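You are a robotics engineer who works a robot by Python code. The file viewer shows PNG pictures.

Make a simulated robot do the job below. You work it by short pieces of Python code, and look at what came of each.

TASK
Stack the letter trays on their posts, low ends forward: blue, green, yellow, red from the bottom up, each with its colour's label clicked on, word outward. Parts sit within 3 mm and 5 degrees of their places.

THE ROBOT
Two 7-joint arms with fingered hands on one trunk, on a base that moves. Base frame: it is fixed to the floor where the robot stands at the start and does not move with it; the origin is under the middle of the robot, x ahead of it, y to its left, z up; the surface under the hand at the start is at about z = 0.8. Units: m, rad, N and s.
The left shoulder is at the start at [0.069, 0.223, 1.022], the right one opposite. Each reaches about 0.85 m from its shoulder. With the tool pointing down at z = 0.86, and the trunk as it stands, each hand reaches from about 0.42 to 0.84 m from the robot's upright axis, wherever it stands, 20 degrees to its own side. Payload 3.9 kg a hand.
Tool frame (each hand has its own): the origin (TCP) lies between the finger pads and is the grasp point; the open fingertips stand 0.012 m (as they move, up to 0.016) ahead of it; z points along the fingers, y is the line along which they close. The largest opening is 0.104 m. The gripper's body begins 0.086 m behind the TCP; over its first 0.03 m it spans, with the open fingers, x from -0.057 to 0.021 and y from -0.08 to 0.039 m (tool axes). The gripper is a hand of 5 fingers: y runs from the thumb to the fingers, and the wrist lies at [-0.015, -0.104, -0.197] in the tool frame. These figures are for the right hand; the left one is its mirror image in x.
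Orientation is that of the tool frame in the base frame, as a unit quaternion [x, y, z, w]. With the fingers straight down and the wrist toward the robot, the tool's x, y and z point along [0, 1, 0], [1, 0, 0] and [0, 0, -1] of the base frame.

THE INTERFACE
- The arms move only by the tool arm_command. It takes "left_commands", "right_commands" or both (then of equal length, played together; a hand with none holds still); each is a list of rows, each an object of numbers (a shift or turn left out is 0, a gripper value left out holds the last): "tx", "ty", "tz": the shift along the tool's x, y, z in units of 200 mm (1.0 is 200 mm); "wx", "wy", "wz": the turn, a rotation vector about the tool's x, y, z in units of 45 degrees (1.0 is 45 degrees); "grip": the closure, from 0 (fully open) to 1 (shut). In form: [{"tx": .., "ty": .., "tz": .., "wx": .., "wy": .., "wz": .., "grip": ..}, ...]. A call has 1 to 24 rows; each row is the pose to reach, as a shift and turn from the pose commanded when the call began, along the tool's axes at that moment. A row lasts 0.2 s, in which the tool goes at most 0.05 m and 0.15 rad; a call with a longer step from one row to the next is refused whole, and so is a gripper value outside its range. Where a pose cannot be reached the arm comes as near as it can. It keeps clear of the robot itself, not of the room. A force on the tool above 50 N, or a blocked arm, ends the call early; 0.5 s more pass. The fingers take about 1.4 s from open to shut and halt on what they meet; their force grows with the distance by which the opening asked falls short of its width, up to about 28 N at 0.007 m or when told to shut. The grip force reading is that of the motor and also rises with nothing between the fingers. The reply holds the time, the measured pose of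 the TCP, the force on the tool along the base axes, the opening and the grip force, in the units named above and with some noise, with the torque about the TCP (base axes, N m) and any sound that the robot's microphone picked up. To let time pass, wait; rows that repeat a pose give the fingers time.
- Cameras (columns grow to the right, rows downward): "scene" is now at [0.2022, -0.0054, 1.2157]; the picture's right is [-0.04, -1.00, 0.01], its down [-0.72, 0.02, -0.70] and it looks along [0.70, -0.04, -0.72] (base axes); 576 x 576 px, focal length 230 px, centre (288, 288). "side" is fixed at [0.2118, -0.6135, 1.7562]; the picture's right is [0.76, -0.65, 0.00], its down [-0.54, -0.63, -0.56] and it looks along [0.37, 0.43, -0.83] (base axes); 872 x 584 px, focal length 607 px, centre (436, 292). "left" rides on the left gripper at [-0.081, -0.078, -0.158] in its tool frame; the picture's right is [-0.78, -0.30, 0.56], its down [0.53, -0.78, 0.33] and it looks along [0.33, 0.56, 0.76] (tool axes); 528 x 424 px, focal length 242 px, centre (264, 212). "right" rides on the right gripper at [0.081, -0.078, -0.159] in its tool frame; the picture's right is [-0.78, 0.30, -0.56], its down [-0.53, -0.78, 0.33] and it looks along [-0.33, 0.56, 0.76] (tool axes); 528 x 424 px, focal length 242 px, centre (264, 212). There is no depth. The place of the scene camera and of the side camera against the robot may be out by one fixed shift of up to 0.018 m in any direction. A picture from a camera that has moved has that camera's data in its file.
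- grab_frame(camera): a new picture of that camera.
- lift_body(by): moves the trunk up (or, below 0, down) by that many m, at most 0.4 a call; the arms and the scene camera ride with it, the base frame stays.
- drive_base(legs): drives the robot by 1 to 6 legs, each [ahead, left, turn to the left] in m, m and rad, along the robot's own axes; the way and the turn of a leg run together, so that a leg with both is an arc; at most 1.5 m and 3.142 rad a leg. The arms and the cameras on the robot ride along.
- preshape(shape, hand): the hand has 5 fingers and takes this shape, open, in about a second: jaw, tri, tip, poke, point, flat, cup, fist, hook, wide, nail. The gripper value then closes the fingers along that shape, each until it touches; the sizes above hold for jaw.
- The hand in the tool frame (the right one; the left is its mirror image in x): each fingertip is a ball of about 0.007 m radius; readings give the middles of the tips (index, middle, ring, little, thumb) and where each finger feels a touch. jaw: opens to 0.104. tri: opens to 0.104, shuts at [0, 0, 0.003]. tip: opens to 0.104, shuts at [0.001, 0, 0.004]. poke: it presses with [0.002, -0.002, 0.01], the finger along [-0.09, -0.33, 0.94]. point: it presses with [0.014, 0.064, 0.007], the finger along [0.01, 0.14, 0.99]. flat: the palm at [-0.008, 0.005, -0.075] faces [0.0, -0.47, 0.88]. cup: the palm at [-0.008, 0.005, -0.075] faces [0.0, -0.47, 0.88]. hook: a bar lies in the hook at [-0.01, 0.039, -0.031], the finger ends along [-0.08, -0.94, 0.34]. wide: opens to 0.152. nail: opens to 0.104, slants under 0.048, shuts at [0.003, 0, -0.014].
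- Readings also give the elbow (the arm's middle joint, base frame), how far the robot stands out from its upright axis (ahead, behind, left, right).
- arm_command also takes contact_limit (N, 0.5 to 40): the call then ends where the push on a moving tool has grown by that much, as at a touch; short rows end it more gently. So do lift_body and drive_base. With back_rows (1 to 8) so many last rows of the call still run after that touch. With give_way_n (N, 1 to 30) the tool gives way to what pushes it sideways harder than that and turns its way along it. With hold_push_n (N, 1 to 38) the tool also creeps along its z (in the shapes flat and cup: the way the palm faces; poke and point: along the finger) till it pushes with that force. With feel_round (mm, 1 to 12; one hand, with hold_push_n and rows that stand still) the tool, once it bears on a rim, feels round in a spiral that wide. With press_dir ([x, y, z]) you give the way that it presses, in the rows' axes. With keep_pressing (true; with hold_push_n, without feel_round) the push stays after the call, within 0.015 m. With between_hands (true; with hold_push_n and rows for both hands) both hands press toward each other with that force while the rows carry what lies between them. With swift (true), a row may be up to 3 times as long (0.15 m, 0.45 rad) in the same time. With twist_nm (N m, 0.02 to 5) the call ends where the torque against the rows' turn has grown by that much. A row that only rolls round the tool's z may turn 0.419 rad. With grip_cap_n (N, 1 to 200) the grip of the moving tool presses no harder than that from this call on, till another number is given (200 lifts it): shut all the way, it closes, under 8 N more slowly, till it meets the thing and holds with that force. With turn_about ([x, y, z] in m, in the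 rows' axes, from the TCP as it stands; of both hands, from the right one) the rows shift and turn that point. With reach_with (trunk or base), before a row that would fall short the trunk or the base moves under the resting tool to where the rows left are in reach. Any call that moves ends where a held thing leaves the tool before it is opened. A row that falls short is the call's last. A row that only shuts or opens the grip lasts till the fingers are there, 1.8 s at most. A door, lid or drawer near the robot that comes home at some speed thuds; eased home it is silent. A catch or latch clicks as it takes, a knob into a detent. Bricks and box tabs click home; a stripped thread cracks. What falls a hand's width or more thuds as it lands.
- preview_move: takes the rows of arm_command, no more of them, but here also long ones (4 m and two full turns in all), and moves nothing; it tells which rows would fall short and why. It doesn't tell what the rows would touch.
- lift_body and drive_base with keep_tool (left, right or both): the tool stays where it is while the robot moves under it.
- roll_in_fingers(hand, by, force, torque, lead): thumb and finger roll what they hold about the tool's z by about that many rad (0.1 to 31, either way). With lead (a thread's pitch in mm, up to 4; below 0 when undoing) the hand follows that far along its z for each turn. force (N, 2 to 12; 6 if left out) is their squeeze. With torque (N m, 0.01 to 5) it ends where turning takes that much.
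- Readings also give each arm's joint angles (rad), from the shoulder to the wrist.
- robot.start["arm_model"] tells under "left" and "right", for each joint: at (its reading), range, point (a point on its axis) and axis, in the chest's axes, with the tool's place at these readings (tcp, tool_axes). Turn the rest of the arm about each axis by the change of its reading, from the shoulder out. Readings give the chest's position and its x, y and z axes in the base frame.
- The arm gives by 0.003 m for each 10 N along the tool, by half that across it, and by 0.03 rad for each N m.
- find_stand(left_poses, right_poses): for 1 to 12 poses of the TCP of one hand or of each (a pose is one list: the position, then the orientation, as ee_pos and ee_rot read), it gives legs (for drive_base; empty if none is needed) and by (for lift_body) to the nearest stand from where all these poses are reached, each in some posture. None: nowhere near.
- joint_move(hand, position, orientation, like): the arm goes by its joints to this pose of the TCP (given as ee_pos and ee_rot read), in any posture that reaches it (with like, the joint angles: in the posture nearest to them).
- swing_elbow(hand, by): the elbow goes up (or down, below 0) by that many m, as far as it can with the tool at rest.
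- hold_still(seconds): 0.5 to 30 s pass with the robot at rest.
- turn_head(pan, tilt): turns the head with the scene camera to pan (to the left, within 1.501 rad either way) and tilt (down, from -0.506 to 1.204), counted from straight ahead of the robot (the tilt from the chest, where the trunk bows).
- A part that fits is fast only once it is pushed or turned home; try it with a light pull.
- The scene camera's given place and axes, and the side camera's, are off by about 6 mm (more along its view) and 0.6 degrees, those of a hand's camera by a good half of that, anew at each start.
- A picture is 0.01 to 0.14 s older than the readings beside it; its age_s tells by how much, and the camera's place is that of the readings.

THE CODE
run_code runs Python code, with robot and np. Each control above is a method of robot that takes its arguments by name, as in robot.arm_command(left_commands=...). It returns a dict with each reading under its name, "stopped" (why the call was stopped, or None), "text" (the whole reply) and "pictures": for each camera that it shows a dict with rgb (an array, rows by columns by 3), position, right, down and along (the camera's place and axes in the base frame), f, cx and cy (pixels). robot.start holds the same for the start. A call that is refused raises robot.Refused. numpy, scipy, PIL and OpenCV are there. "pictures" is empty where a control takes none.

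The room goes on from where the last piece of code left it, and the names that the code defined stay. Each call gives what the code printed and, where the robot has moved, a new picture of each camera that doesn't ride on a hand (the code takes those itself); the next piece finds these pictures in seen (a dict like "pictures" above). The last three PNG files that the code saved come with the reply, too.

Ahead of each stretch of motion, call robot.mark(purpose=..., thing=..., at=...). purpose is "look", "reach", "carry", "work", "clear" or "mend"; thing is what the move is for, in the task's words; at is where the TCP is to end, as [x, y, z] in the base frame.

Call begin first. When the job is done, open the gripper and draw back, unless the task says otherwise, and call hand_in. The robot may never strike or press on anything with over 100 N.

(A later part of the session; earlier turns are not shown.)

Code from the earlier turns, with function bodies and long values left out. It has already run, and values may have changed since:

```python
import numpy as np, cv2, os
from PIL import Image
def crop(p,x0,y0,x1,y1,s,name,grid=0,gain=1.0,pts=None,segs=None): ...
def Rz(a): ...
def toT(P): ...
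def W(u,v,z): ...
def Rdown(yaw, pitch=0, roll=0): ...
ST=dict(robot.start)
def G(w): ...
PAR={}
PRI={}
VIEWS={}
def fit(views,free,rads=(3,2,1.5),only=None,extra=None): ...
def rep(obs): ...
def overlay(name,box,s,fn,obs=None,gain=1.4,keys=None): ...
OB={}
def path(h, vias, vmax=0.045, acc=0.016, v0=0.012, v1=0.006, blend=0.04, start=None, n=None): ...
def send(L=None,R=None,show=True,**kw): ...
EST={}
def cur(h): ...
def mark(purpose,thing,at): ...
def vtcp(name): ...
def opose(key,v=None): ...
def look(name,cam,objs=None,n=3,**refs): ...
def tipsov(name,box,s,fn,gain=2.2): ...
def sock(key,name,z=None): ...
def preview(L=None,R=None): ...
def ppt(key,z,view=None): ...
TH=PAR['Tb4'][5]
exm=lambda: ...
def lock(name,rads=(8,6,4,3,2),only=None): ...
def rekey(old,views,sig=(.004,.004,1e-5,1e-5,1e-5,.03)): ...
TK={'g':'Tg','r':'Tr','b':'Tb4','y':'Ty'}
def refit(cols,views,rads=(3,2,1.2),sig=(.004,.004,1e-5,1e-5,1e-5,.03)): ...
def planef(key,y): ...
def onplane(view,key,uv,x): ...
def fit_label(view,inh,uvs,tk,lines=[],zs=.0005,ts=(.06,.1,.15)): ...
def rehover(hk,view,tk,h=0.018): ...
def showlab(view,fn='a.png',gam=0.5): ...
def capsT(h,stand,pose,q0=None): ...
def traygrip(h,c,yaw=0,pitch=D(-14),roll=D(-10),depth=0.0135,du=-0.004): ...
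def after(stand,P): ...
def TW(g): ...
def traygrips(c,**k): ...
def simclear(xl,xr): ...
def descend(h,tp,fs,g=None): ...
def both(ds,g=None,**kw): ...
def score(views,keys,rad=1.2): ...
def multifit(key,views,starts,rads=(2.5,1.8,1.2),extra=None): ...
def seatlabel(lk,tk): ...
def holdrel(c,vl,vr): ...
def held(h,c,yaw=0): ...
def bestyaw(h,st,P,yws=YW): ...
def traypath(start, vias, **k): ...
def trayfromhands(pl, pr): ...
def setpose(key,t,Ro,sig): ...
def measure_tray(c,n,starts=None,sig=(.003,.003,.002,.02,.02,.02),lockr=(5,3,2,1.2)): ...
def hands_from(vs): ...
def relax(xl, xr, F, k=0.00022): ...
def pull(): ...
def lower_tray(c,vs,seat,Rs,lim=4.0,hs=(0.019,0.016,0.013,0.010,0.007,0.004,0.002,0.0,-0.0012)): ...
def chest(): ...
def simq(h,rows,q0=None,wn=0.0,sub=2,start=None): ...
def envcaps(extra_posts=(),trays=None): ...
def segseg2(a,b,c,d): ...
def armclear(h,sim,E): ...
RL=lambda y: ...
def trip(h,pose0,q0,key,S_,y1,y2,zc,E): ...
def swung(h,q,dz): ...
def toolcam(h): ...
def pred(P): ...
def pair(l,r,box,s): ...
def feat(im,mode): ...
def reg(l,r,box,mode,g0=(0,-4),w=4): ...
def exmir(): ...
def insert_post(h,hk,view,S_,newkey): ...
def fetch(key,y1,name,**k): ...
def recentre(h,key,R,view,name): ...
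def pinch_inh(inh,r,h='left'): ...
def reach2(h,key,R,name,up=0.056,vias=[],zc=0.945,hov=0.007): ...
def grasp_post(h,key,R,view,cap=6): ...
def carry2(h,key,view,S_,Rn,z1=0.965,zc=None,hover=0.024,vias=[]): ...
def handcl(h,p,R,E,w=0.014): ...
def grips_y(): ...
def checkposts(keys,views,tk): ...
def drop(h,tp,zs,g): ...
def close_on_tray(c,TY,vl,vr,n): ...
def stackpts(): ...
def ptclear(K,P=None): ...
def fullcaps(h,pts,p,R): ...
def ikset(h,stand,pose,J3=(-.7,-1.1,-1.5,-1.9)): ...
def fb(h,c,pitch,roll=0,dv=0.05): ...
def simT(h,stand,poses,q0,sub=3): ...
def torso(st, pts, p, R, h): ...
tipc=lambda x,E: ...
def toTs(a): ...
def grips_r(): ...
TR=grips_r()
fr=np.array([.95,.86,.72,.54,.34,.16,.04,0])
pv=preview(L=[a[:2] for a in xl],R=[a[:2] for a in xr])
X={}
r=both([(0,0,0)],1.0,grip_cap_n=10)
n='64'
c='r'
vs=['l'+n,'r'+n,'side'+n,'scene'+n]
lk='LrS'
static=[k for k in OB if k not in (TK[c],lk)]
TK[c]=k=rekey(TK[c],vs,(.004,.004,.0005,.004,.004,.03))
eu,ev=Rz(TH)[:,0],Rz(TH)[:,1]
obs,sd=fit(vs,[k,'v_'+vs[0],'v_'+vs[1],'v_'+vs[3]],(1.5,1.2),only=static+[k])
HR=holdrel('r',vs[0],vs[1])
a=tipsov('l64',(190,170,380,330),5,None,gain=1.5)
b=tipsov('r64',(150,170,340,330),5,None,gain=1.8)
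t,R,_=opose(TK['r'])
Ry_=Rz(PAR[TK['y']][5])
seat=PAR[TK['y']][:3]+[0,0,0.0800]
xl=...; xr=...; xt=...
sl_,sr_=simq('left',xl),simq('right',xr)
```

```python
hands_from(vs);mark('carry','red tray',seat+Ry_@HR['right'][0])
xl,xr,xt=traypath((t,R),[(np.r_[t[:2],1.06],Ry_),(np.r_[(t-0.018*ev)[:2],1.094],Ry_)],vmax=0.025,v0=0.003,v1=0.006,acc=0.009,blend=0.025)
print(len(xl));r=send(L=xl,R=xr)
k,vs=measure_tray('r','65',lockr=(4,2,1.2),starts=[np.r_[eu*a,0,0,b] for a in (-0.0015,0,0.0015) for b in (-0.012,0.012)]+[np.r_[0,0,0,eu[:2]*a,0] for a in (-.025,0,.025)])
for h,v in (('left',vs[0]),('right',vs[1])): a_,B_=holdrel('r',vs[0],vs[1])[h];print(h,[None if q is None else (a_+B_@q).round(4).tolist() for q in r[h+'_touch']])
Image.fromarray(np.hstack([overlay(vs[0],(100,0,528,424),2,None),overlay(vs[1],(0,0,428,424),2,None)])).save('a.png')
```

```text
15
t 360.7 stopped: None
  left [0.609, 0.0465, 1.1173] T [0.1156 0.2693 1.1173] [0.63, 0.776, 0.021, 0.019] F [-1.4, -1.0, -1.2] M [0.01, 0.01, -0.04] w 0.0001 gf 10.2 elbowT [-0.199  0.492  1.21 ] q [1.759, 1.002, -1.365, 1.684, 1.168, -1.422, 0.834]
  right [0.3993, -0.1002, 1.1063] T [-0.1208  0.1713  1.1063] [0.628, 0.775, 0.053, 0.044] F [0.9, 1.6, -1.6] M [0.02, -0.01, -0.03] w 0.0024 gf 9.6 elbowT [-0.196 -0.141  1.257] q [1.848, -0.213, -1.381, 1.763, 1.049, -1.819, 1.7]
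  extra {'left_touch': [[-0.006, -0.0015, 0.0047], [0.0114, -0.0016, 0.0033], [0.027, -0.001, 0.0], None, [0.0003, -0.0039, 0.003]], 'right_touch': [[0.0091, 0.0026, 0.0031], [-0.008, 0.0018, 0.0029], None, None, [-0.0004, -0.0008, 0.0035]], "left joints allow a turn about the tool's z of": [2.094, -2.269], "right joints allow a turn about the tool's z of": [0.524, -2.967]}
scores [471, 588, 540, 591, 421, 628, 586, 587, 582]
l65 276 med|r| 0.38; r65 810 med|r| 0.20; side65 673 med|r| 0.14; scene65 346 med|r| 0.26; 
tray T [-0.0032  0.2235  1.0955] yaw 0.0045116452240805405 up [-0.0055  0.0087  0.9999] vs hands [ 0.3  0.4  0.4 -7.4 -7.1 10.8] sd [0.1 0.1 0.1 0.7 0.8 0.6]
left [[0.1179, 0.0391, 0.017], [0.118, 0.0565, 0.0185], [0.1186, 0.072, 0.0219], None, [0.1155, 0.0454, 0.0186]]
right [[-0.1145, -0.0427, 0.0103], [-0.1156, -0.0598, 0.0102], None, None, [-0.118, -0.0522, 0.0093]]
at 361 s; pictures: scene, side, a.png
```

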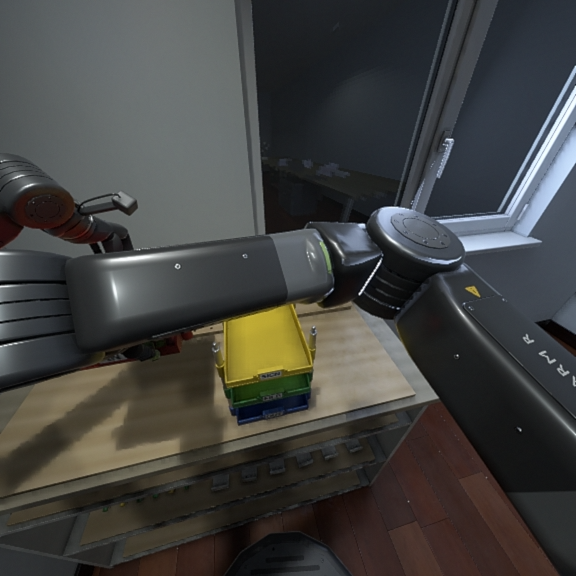

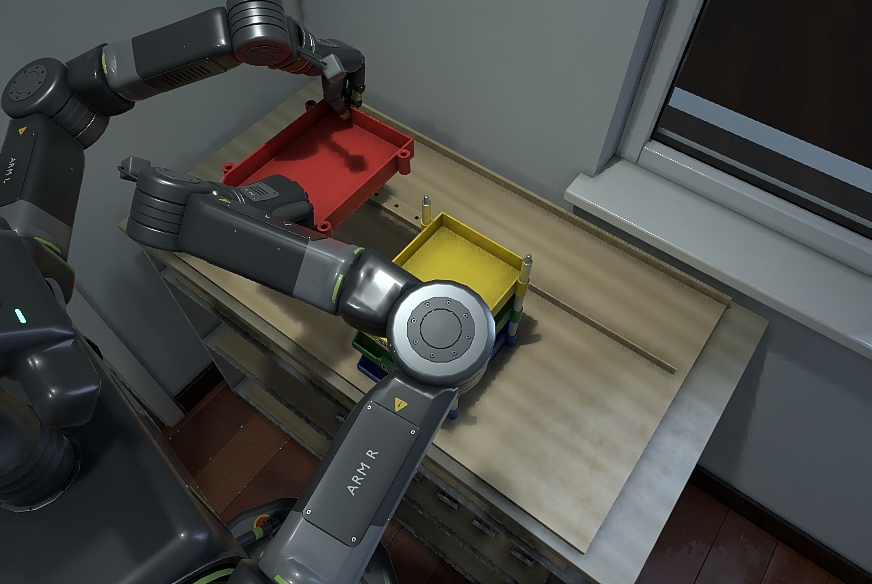

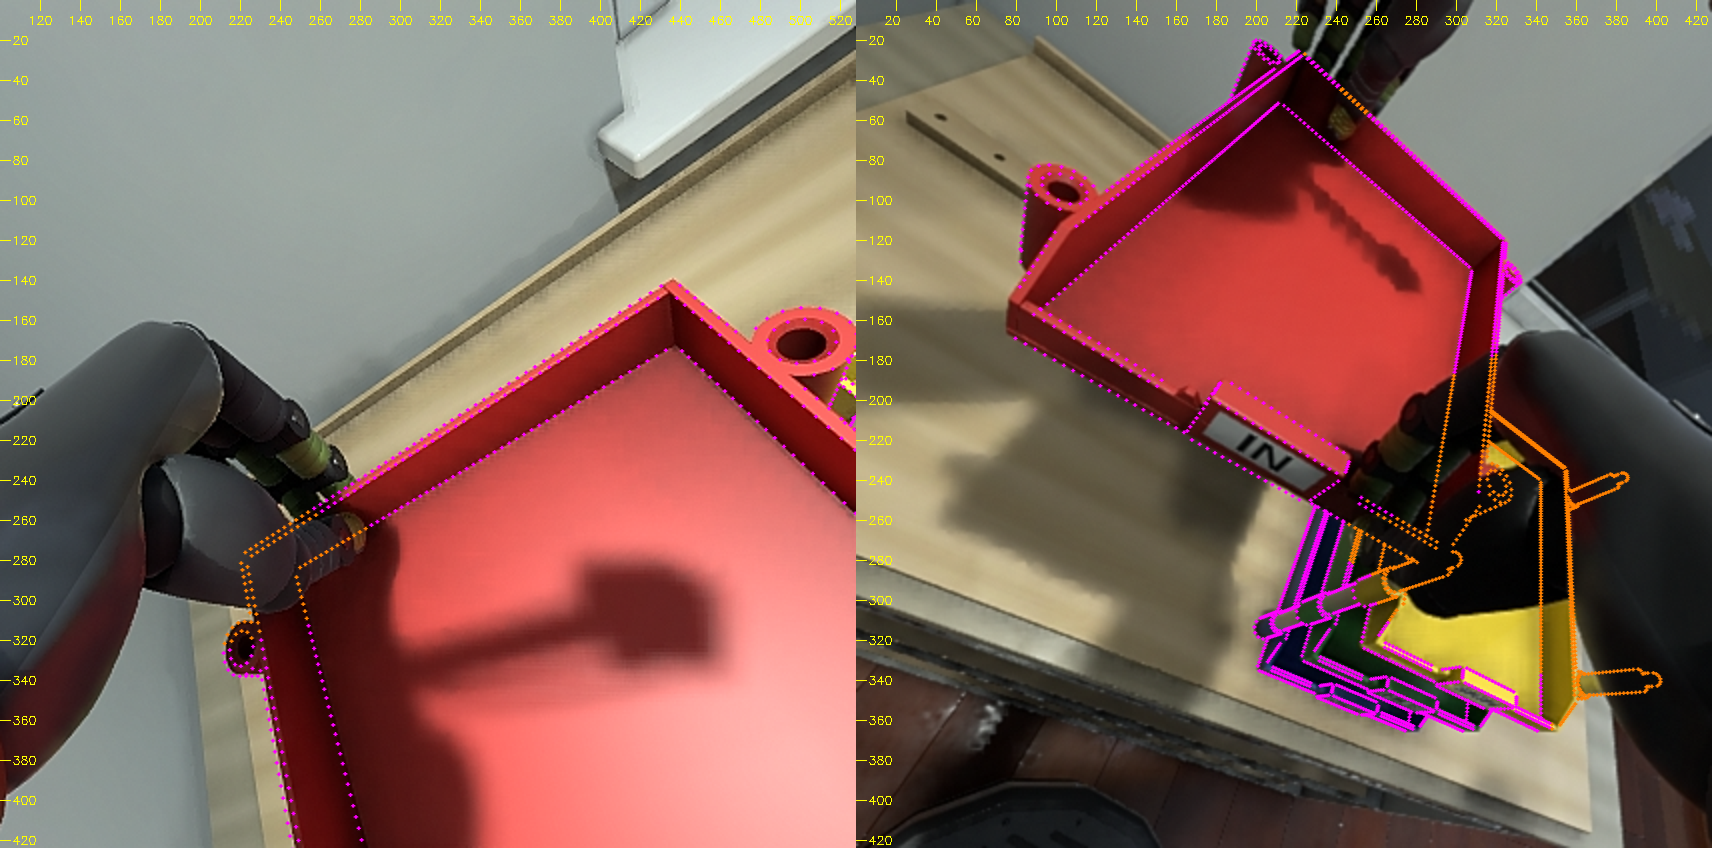

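```python
HR=holdrel('r',vs[0],vs[1]);hands_from(vs);t,R,_=opose(TK['r']);Ry_=Rz(PAR[TK['y']][5]+0.001);seat=PAR[TK['y']][:3]+[0,0,0.0800]+0.0005*eu
xl,xr,xt=traypath((t,R),[(np.r_[seat[:2],1.092],Ry_),(seat+[0,0,0.0215],Ry_)],vmax=0.028,v0=0.005,v1=0.003,acc=0.01,blend=0.03)
pv=preview(L=[a[:2] for a in xl],R=[a[:2] for a in xr]);print(len(xl),pv[:25]);assert pv.startswith('every')
r=send(L=xl,R=xr)
ST9=[np.r_[eu*a,0,0,b] for a in (-0.0015,0,0.0015) for b in (-0.012,0.012)]+[np.r_[0,0,0,eu[:2]*a,0] for a in (-.02,0,.02)]+[np.r_[ev*a,0,0,0] for a in (-.0015,.0015)]
k,vs=measure_tray('r','66',lockr=(4,2,1.2),starts=ST9);print('to seat',Rz(-TH)@(PAR[k][:3]-seat)*1000)
for n_ in ('FR','FL','BR','BL'): print(n_,(Rz(-TH)@(sock(k,n_,0)-ppt('y'+n_,0.058))*1000).round(1))
overlay(vs[1],(60,0,428,424),2,'a.png');overlay(vs[2],(320,140,580,440),4,'b.png');overlay(vs[3],(190,240,350,440),5,'c.png');
```

```text
13 every row is in reach
lef
t 363.6 stopped: None
  left [0.6587, -0.1751, 1.0953] T [0.1164 0.0422 1.0953] [0.635, 0.772, 0.021, 0.015] F [1.0, 0.9, -0.7] M [-0.02, 0.01, -0.07] w 0.0001 gf 10.4 elbowT [-0.112  0.333  1.224] q [1.751, 0.443, -1.433, 1.487, 1.033, -1.517, 1.169]
  right [0.4493, -0.3192, 1.0889] T [-0.1192 -0.0534  1.0889] [0.631, 0.773, 0.054, 0.042] F [-1.3, -0.3, -1.5] M [0.02, 0.05, 0.04] w 0.0018 gf 10.2 elbowT [-0.265 -0.368  1.27 ] q [1.92, 0.527, -1.506, 2.295, 1.134, -1.587, 1.607]
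  extra {'left_touch': [[-0.006, -0.0002, 0.0041], [0.0117, -0.0007, 0.0031], [0.0279, -0.0006, -0.0001], None, [-0.0002, -0.0031, 0.0027]], 'right_touch': [[0.0078, 0.0005, 0.0026], [-0.0093, 0.0004, 0.0017], None, None, [-0.0002, -0.0022, 0.0032]], "left joints allow a turn about the tool's z of": [1.92, -1.571], "right joints allow a turn about the tool's z of": [2.269, -4.189]}
scores [914, 869, 913, 867, 903, 540, 915, 912, 869, 913, 811]
l66 307 med|r| 0.11; r66 838 med|r| 0.22; side66 623 med|r| 0.15; scene66 581 med|r| 0.29; 
tray T [-0.0034 -0.002   1.0742] yaw -0.008467753723331167 up [0.0105 0.012  0.9999] vs hands [ -0.3   0.   -0.8 -11.2  10.9  -3.8] sd [0.1 0.1 0.2 0.7 0.7 0.5]
to seat [-0.6751 -1.9383 20.0199]
FR [ 0.1 -1.8  9. ]
FL [-0.3 -2.3  8.2]
BR [-1.8 -2.5  8.9]
BL [ 0.2 -1.9  5.9]
at 364 s; pictures: scene, side, a.png, b.png, c.png
```

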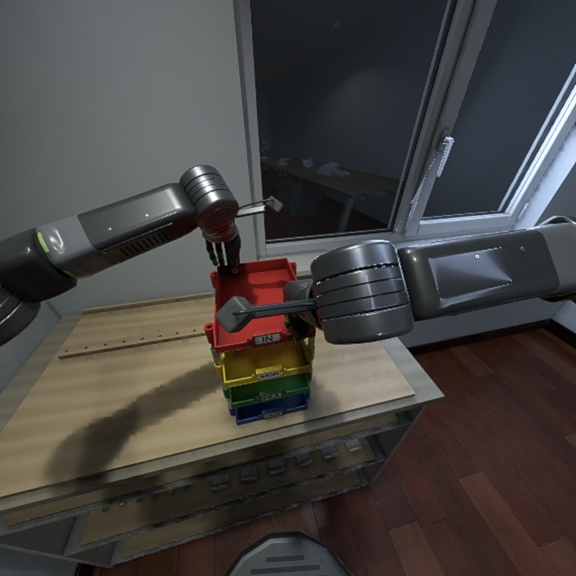

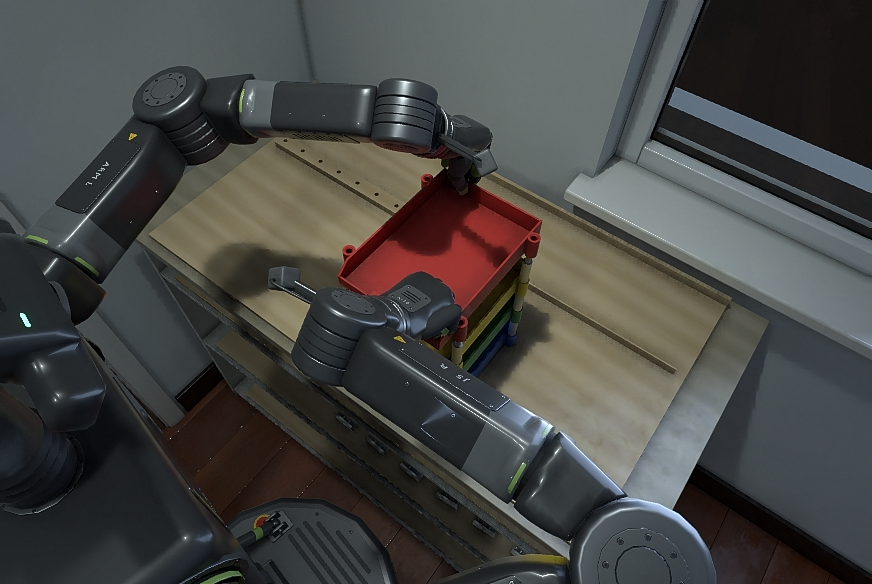

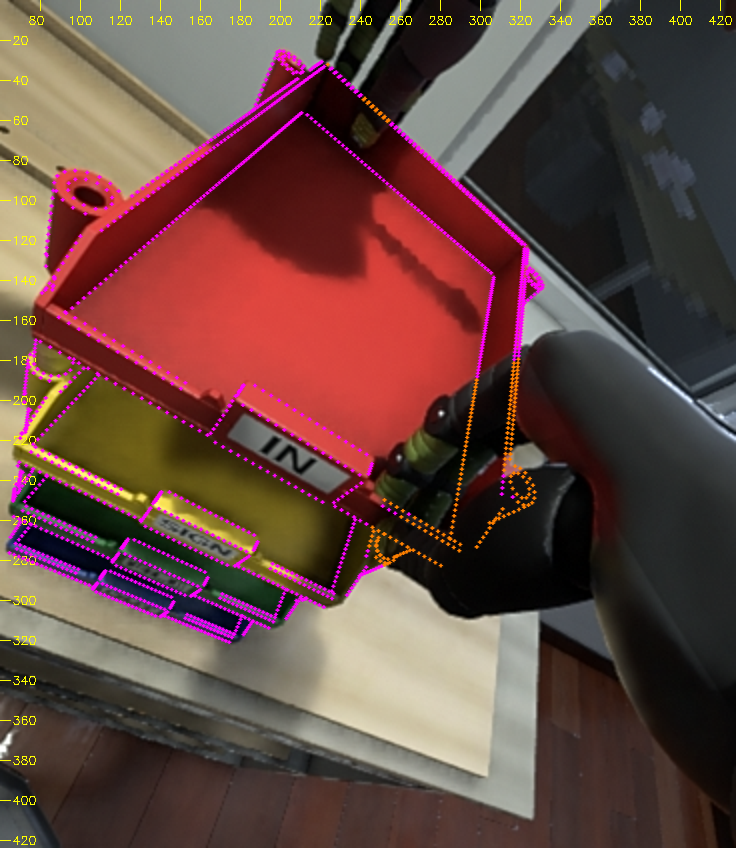

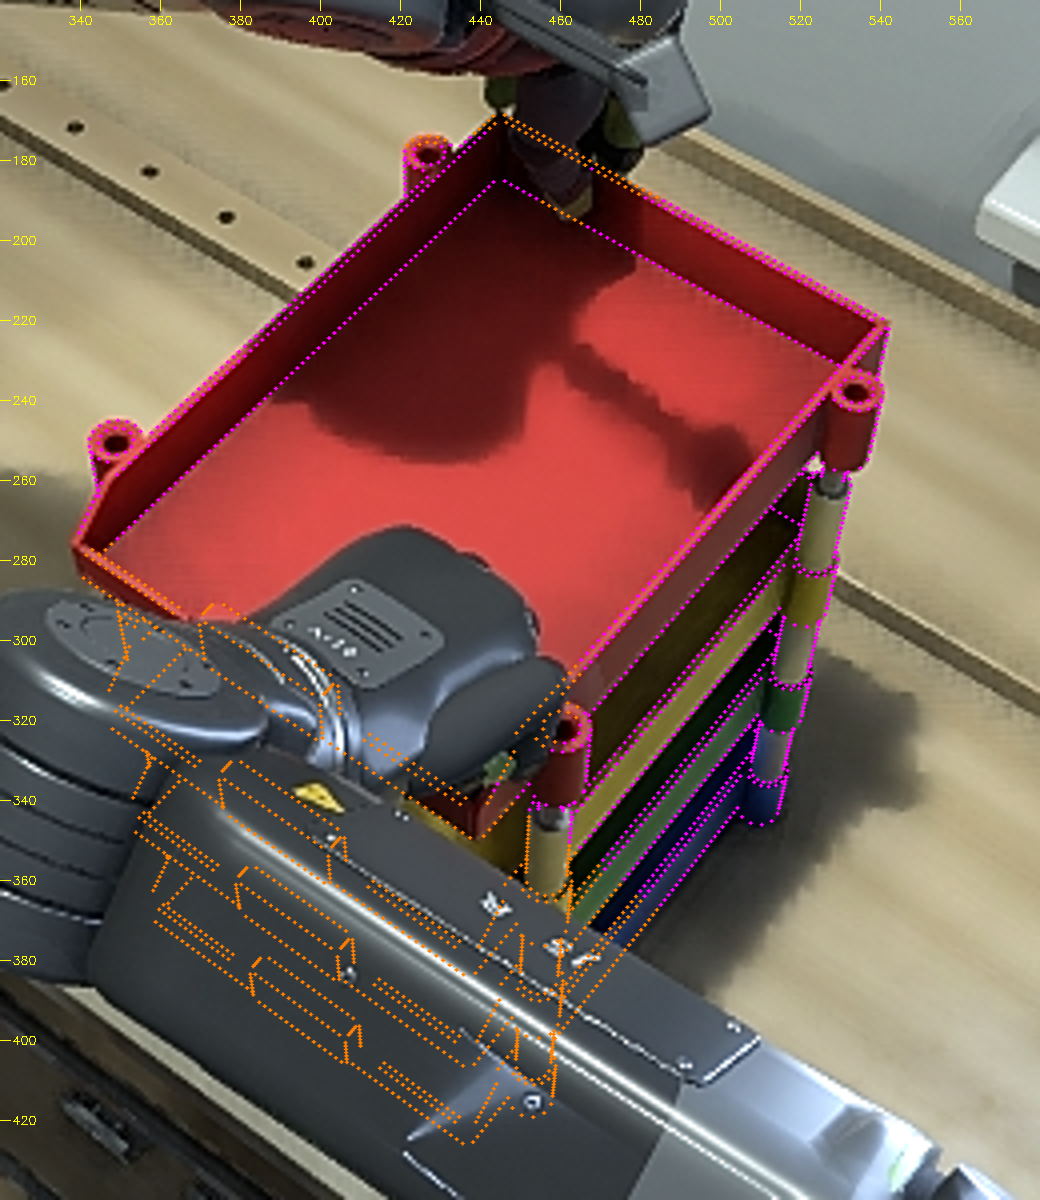

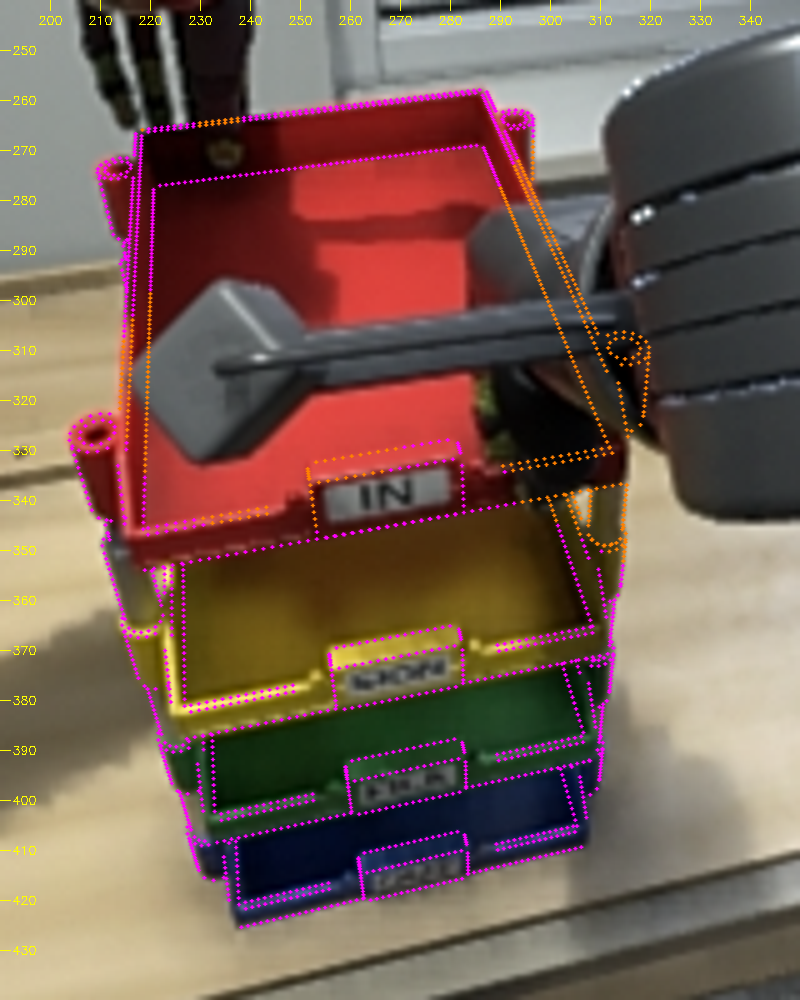

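```python
HR=holdrel('r',vs[0],vs[1])
r=lower_tray('r',vs,seat,Ry_,lim=5,hs=(0.0188,0.017,0.015,0.0125,0.010,0.007,0.004,0.002,0.0,-0.001,-0.002))
k,vs=measure_tray('r','67',lockr=(3,2,1.2),starts=ST9);print('seat error',Rz(-TH)@(PAR[k][:3]-seat)*1000)
for n_ in ('FR','FL','BR','BL'): print(n_,(Rz(-TH)@(sock(k,n_,0)-ppt('y'+n_,0.046))*1000).round(1))
overlay(vs[1],(60,0,428,424),2,'a.png');crop(VIEWS[vs[2]]['p'],320,140,580,440,4,'b.png',20,1.4);
```

```text
t 366.1 stopped: None
  left [0.6583, -0.1745, 1.0762] T [0.1161 0.0428 1.0762] [0.634, 0.772, 0.031, 0.015] F [1.2, 1.4, 0.9] M [-0.01, 0.03, -0.06] w 0.0001 gf 10.0 elbowT [-0.113  0.335  1.218] q [1.716, 0.45, -1.454, 1.511, 0.99, -1.501, 1.196]
  right [0.4484, -0.3167, 1.0678] T [-0.1195 -0.0507  1.0678] [0.63, 0.773, 0.062, 0.041] F [-1.8, -1.1, 1.9] M [0.0, 0.02, 0.03] w 0.0018 gf 10.3 elbowT [-0.261 -0.366  1.256] q [1.869, 0.527, -1.555, 2.321, 1.044, -1.566, 1.649]
  extra {'left_touch': [[-0.006, 0.0002, 0.0038], [0.0107, -0.001, 0.004], [0.0282, -0.001, -0.0003], [0.0402, 0.0011, -0.0092], [-0.0002, -0.0027, 0.0034]], 'right_touch': [[0.0078, 0.001, 0.0023], [-0.0084, 0.0014, 0.0026], None, None, [-0.0002, -0.0029, 0.0032]], "left joints allow a turn about the tool's z of": [2.094, -1.571], "right joints allow a turn about the tool's z of": [2.269, -4.363]}
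scores [772, 735, 775, 755, 746, 721, 732, 784, 792, 615, 753]
l67 262 med|r| 0.16; r67 814 med|r| 0.22; side67 612 med|r| 0.15; scene67 539 med|r| 0.29; 
tray T [-0.0026 -0.0002  1.0544] yaw -0.006632521003482689 up [-0.0007 -0.0021  1.    ] vs hands [-0.   0.7  0.8  0.7  1.  -0.2] sd [0.1 0.1 0.2 0.7 0.7 0.6]
seat error [ 0.0825 -0.0792  0.243 ]
FR [ 0.9 -0.  -1. ]
FL [ 0.3 -0.6  0.8]
BR [-0.6 -0.3  0.8]
BL [0.7 0.2 0.4]
at 366 s; pictures: scene, side, a.png, b.png
```

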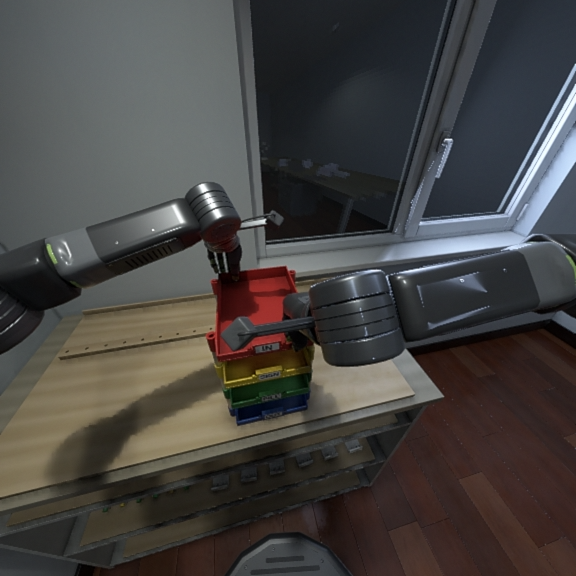

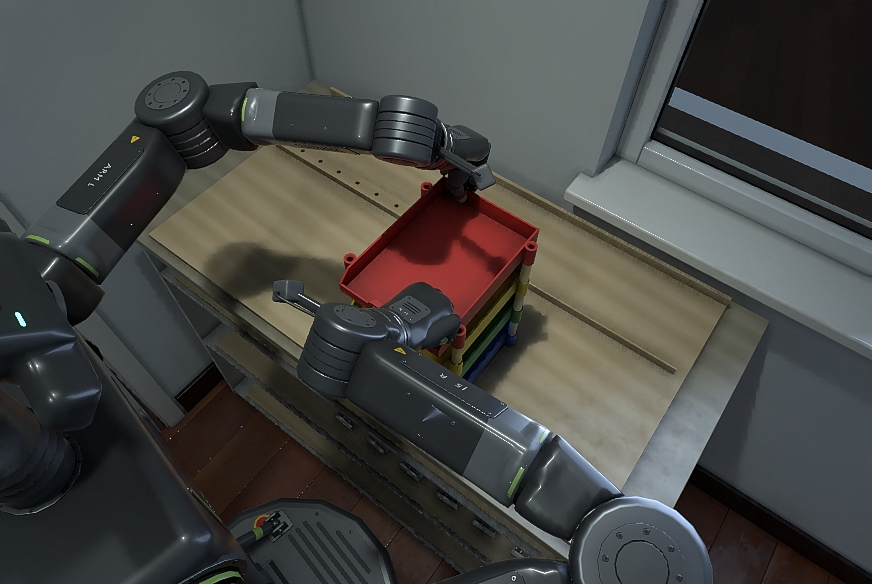

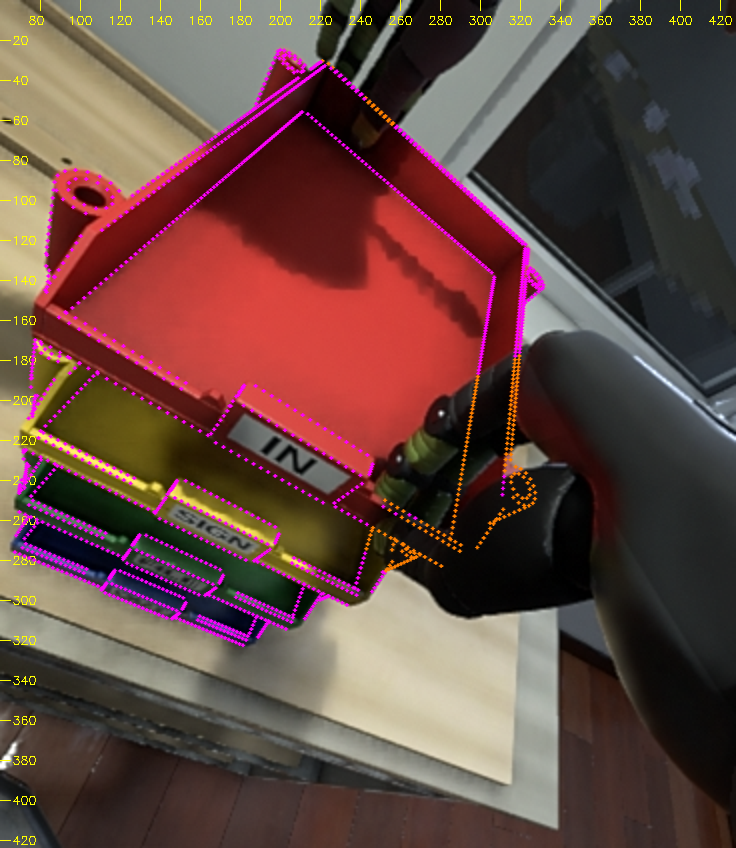

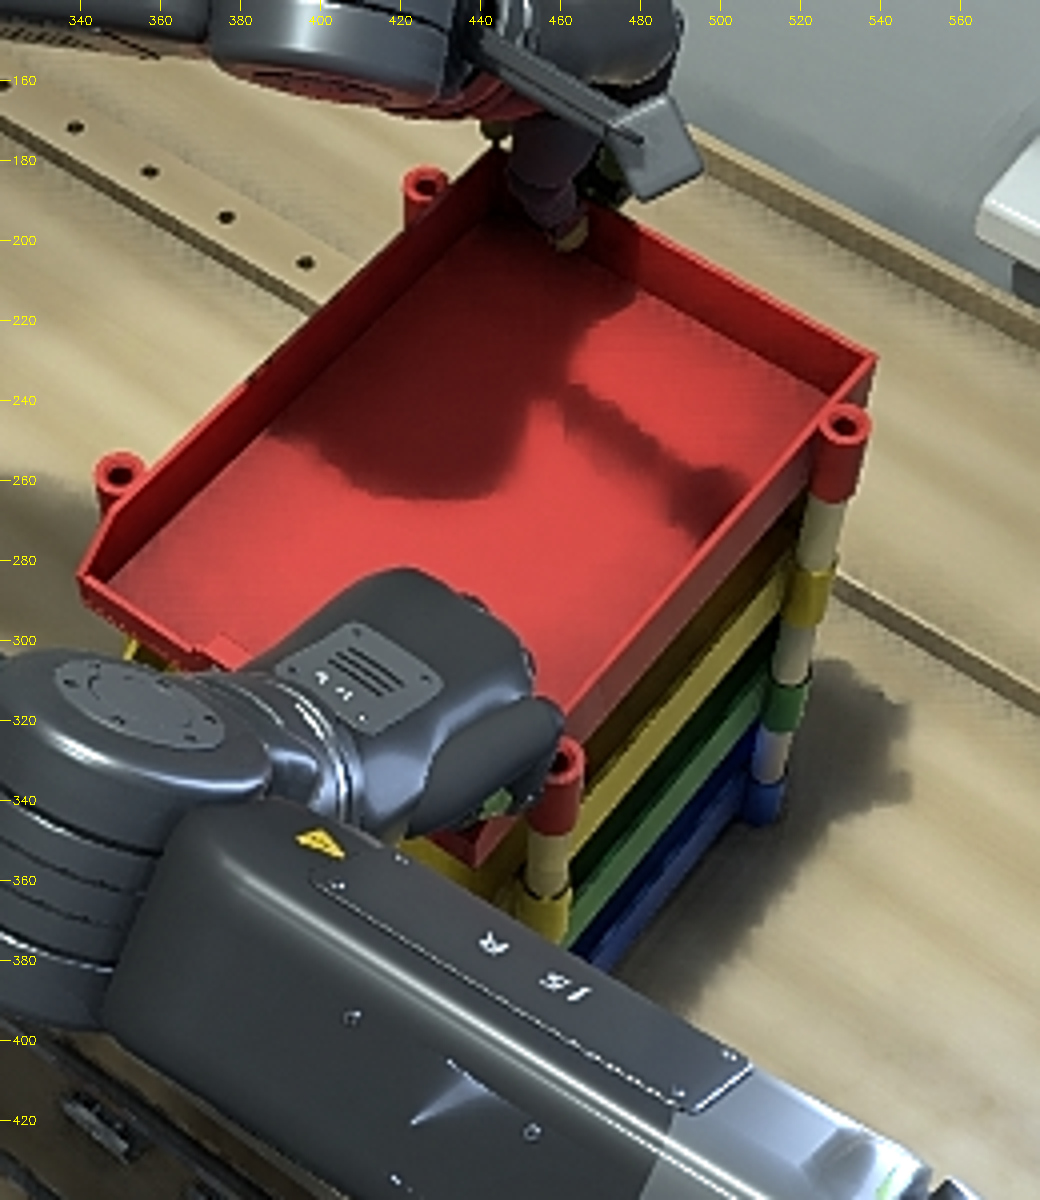

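```python
(pl,Rl),(pr,Rr)=cur('left'),cur('right');mark('clear','red tray',W(-.1,-.31,1.12))
r=both([(0,0,0)],G(0.026),show=False)
(pl,Rl),(pr,Rr)=cur('left'),cur('right')
xl=path('left',[(pl+[0,0,0.062],Rl,0.026),(W(.06,.17,1.14),None,0.05),(W(-.02,.31,1.13),Rz(TH)@Rdown(0),0.104)],v0=0.007,blend=0.03)
xr=path('right',[(pr+[0,0,0.066],Rr,0.026),(W(-.11,-.17,1.135),None,0.05),(W(-.1,-.31,1.12),Rz(TH)@Rdown(0),0.104)],v0=0.007,blend=0.03,n=len(xl))
if len(xr)>len(xl): xl+=[xl[-1]]*(len(xr)-len(xl))
xl=[(p,R,max(0,g)) for p,R,g in xl];xr=[(p,R,max(0,g)) for p,R,g in xr]
E=envcaps();print(tipc(xl,E),tipc(xr,E));print(np.array([toT(a[0]) for a in xr]).T.round(3));print([round(toT(a[2][3])[1],2) for a in simq('left',xl)])
pv=preview(L=[a[:2] for a in xl],R=[a[:2] for a in xr]);print(len(xl),pv[:25]);assert pv.startswith('every')
r=send(L=xl,R=xr)
```

```text
[-0.01, 0.007, 0.033, 0.037, 0.054, 0.085, 0.118, 0.149, 0.175, 0.195, 0.209, 0.217] [0.0, -0.006, 0.018, 0.032, 0.047, 0.079, 0.114, 0.144, 0.169, 0.189, 0.203, 0.211]
[[-0.118 -0.118 -0.118 -0.116 -0.113 -0.11  -0.108 -0.105 -0.103 -0.102 -0.101 -0.1  ]
 [-0.051 -0.051 -0.054 -0.083 -0.123 -0.163 -0.203 -0.237 -0.265 -0.286 -0.301 -0.31 ]
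 [ 1.076  1.094  1.119  1.133  1.134  1.134  1.131  1.128  1.125  1.123  1.121  1.12 ]]
[np.float64(0.33), np.float64(0.33), np.float64(0.34), np.float64(0.37), np.float64(0.41), np.float64(0.44), np.float64(0.48), np.float64(0.51), np.float64(0.53), np.float64(0.54), np.float64(0.55), np.float64(0.55)]
12 every row is in reach
lef
t 371.9 stopped: None
  left [0.4648, 0.0557, 1.131] T [-0.0232  0.3094  1.131 ] [0.627, 0.779, -0.002, 0.001] F [-0.6, 0.5, 0.6] M [-0.01, -0.01, -0.03] w 0.1027 gf 0.0 elbowT [-0.281  0.556  1.207] q [1.812, 1.318, -1.269, 2.112, 1.347, -1.599, 0.927]
  right [0.5224, -0.565, 1.1194] T [-0.1008 -0.3091  1.1194] [0.626, 0.78, 0.003, 0.0] F [-0.3, 0.2, -0.5] M [0.04, 0.0, -0.01] w 0.097 gf 0.1 elbowT [-0.44  -0.493  1.217] q [1.874, 1.21, -1.424, 2.025, 1.44, -1.365, 0.661]
  extra {"left joints allow a turn about the tool's z of": [3.142, -2.269], "right joints allow a turn about the tool's z of": [2.618, -3.142]}
at 372 s; pictures: scene, side
```

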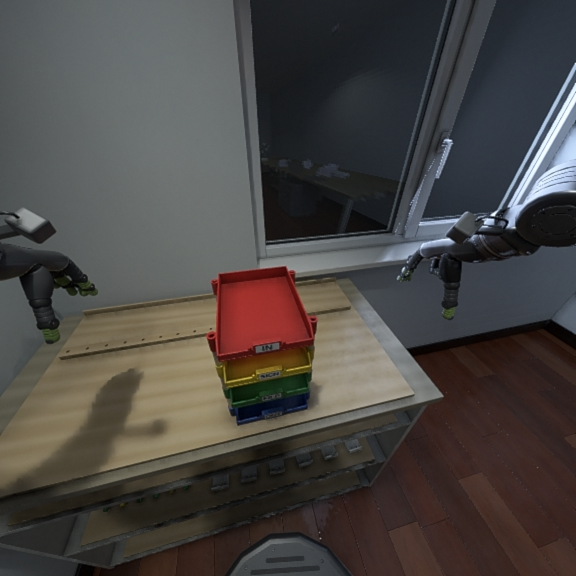

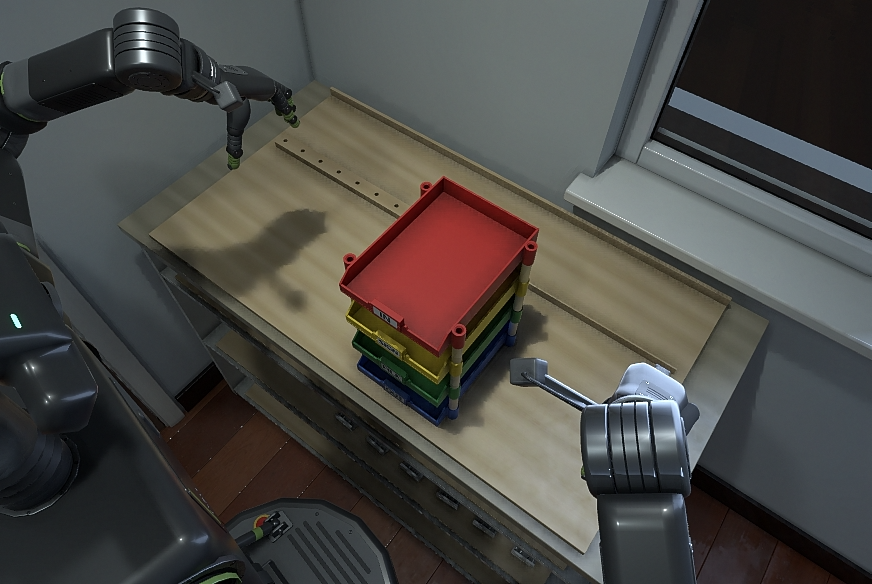

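```python
look('side68','side',n=5);look('scene68','scene',n=5);lock('scene68',(2,1.2))
refit('bgyr',['side68','scene68'],rads=(1.5,1.2),sig=(.003,.003,.002,.01,.01,.02))
b0=PAR[TK['b']]
for i,c in enumerate('bgyr'):
    q=PAR[TK[c]];seatlabel('L'+c+'S',TK[c]);print(c,'offset from blue mm',(Rz(-b0[5])@(q[:3]-b0[:3])*1000).round(1),'tilt/yaw deg',np.degrees(q[3:]-[0,0,b0[5]]).round(2))
for c in 'bgyr':
    lk='L'+c+'S';PRI[lk]=(PAR[lk].copy(),np.array([.002,.002,.002,.03,.03,.03]));old=PAR[lk].copy();obs,sd=fit(['side68','scene68','r67'],[lk],(1.5,1.2),only=[lk]);print(lk,(Rz(-TH)@(PAR[lk]-old)[:3]*1000).round(1),np.degrees((PAR[lk]-old)[3:]).round(1))
crop(VIEWS['scene68']['p'],195,255,335,435,6,'a.png',20,1.7);crop(VIEWS['side68']['p'],325,165,555,440,4,'b.png',20,1.6)
crop(VIEWS['r67']['p'],90,180,260,330,6,'c.png',20,2.2);
```

```text
side68 990 med|r| 0.12; scene68 597 med|r| 0.29; 
b moved [-0.2 -0.6  1.7 -2.5 -7.3 -1.7] sd [0.3 0.3 0.9 4.1 4.9 1.6]
g moved [ 0.1 -0.1 -0.2 -2.7  0.4 -1.5] sd [0.3 0.3 0.7 3.5 3.9 1.5]
y moved [ 0.  -0.1 -0.4 -4.2 -0.9 -1.4] sd [0.2 0.2 0.5 2.8 3.3 1.3]
r moved [-0.2  0.1 -0.2 -2.6  0.2  0.5] sd [0.2 0.2 0.3 1.  0.9 0.6]
b offset from blue mm [0. 0. 0.] tilt/yaw deg [-0.15 -0.43  0.  ]
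g offset from blue mm [-0.2  0.2 78. ] tilt/yaw deg [-0.22 -0.03 -0.18]
y offset from blue mm [ -0.8   0.3 157.9] tilt/yaw deg [-0.26 -0.04 -0.25]
r offset from blue mm [ -0.3   0.5 238.3] tilt/yaw deg [-0.02 -0.   -0.16]
LbS [-0.1  0.5  0.3] [-0.5 -0.5 -0.3]
LgS [-0.2  0.1  0.9] [ 0.6 -1.3  0. ]
LyS [-0.4 -0.1  1.1] [ 0.3 -1.   0.1]
LrS [-0.3 -0.3  0.8] [ 0.4 -0.8  0.2]
at 376 s; pictures: a.png, b.png, c.png
```

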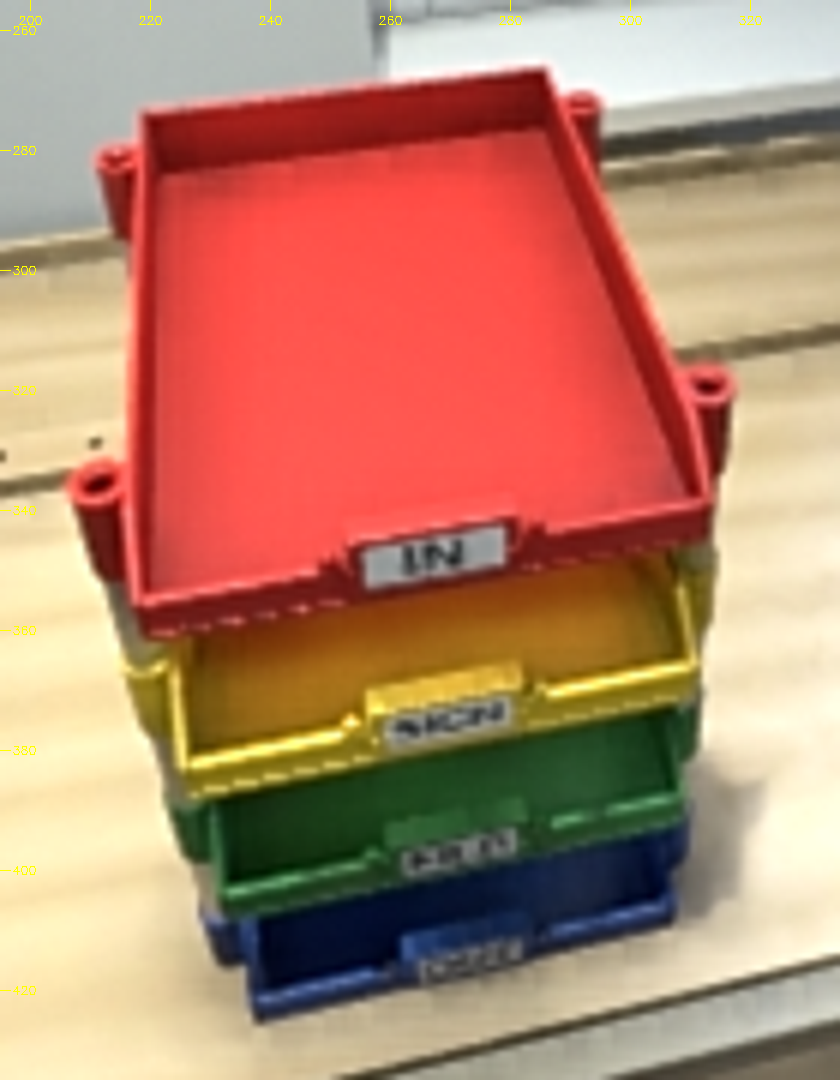

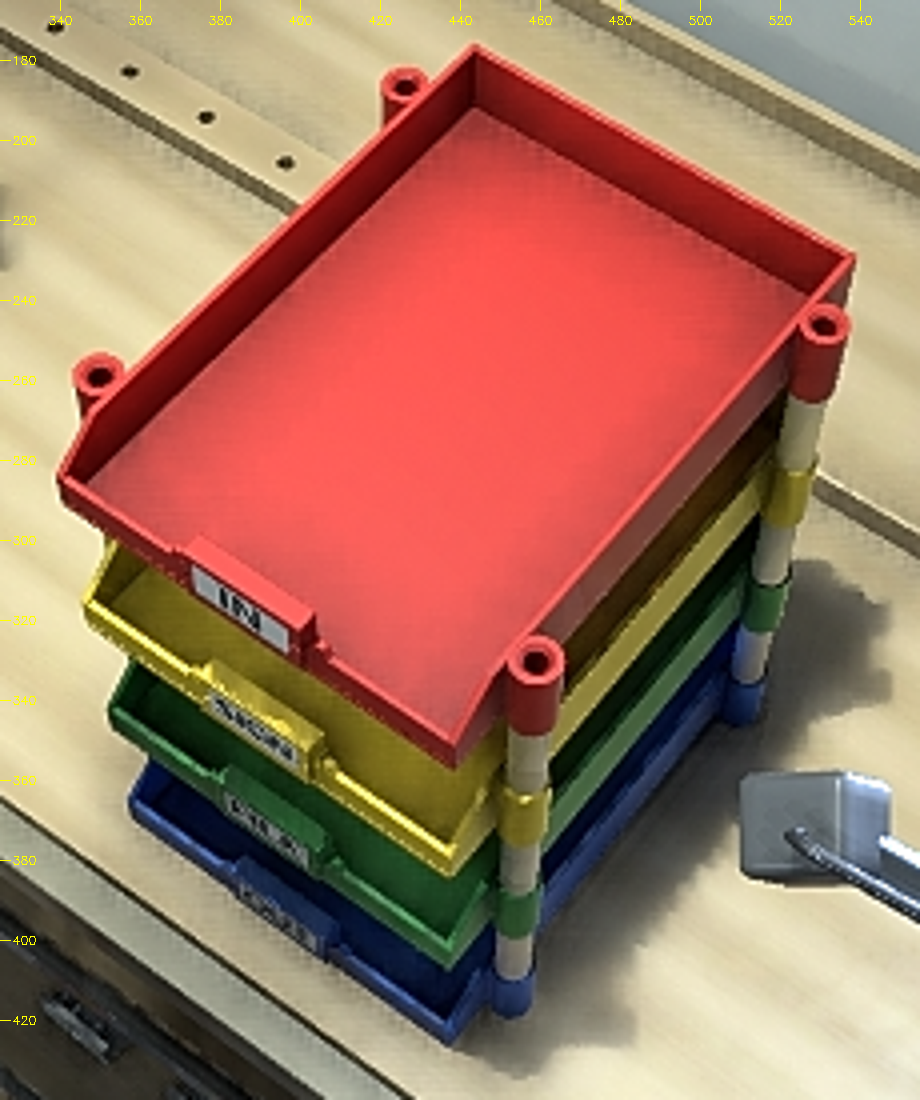

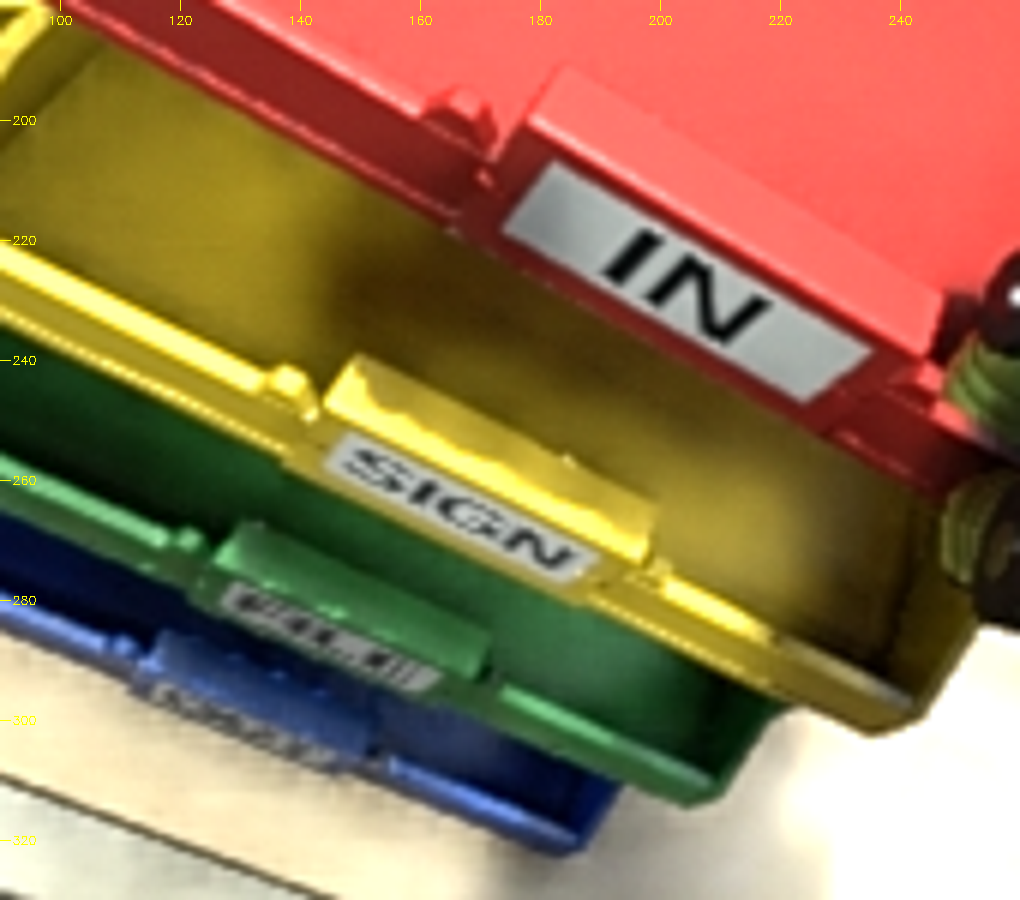

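Request:
hand_in()

```text
Handed in.
```

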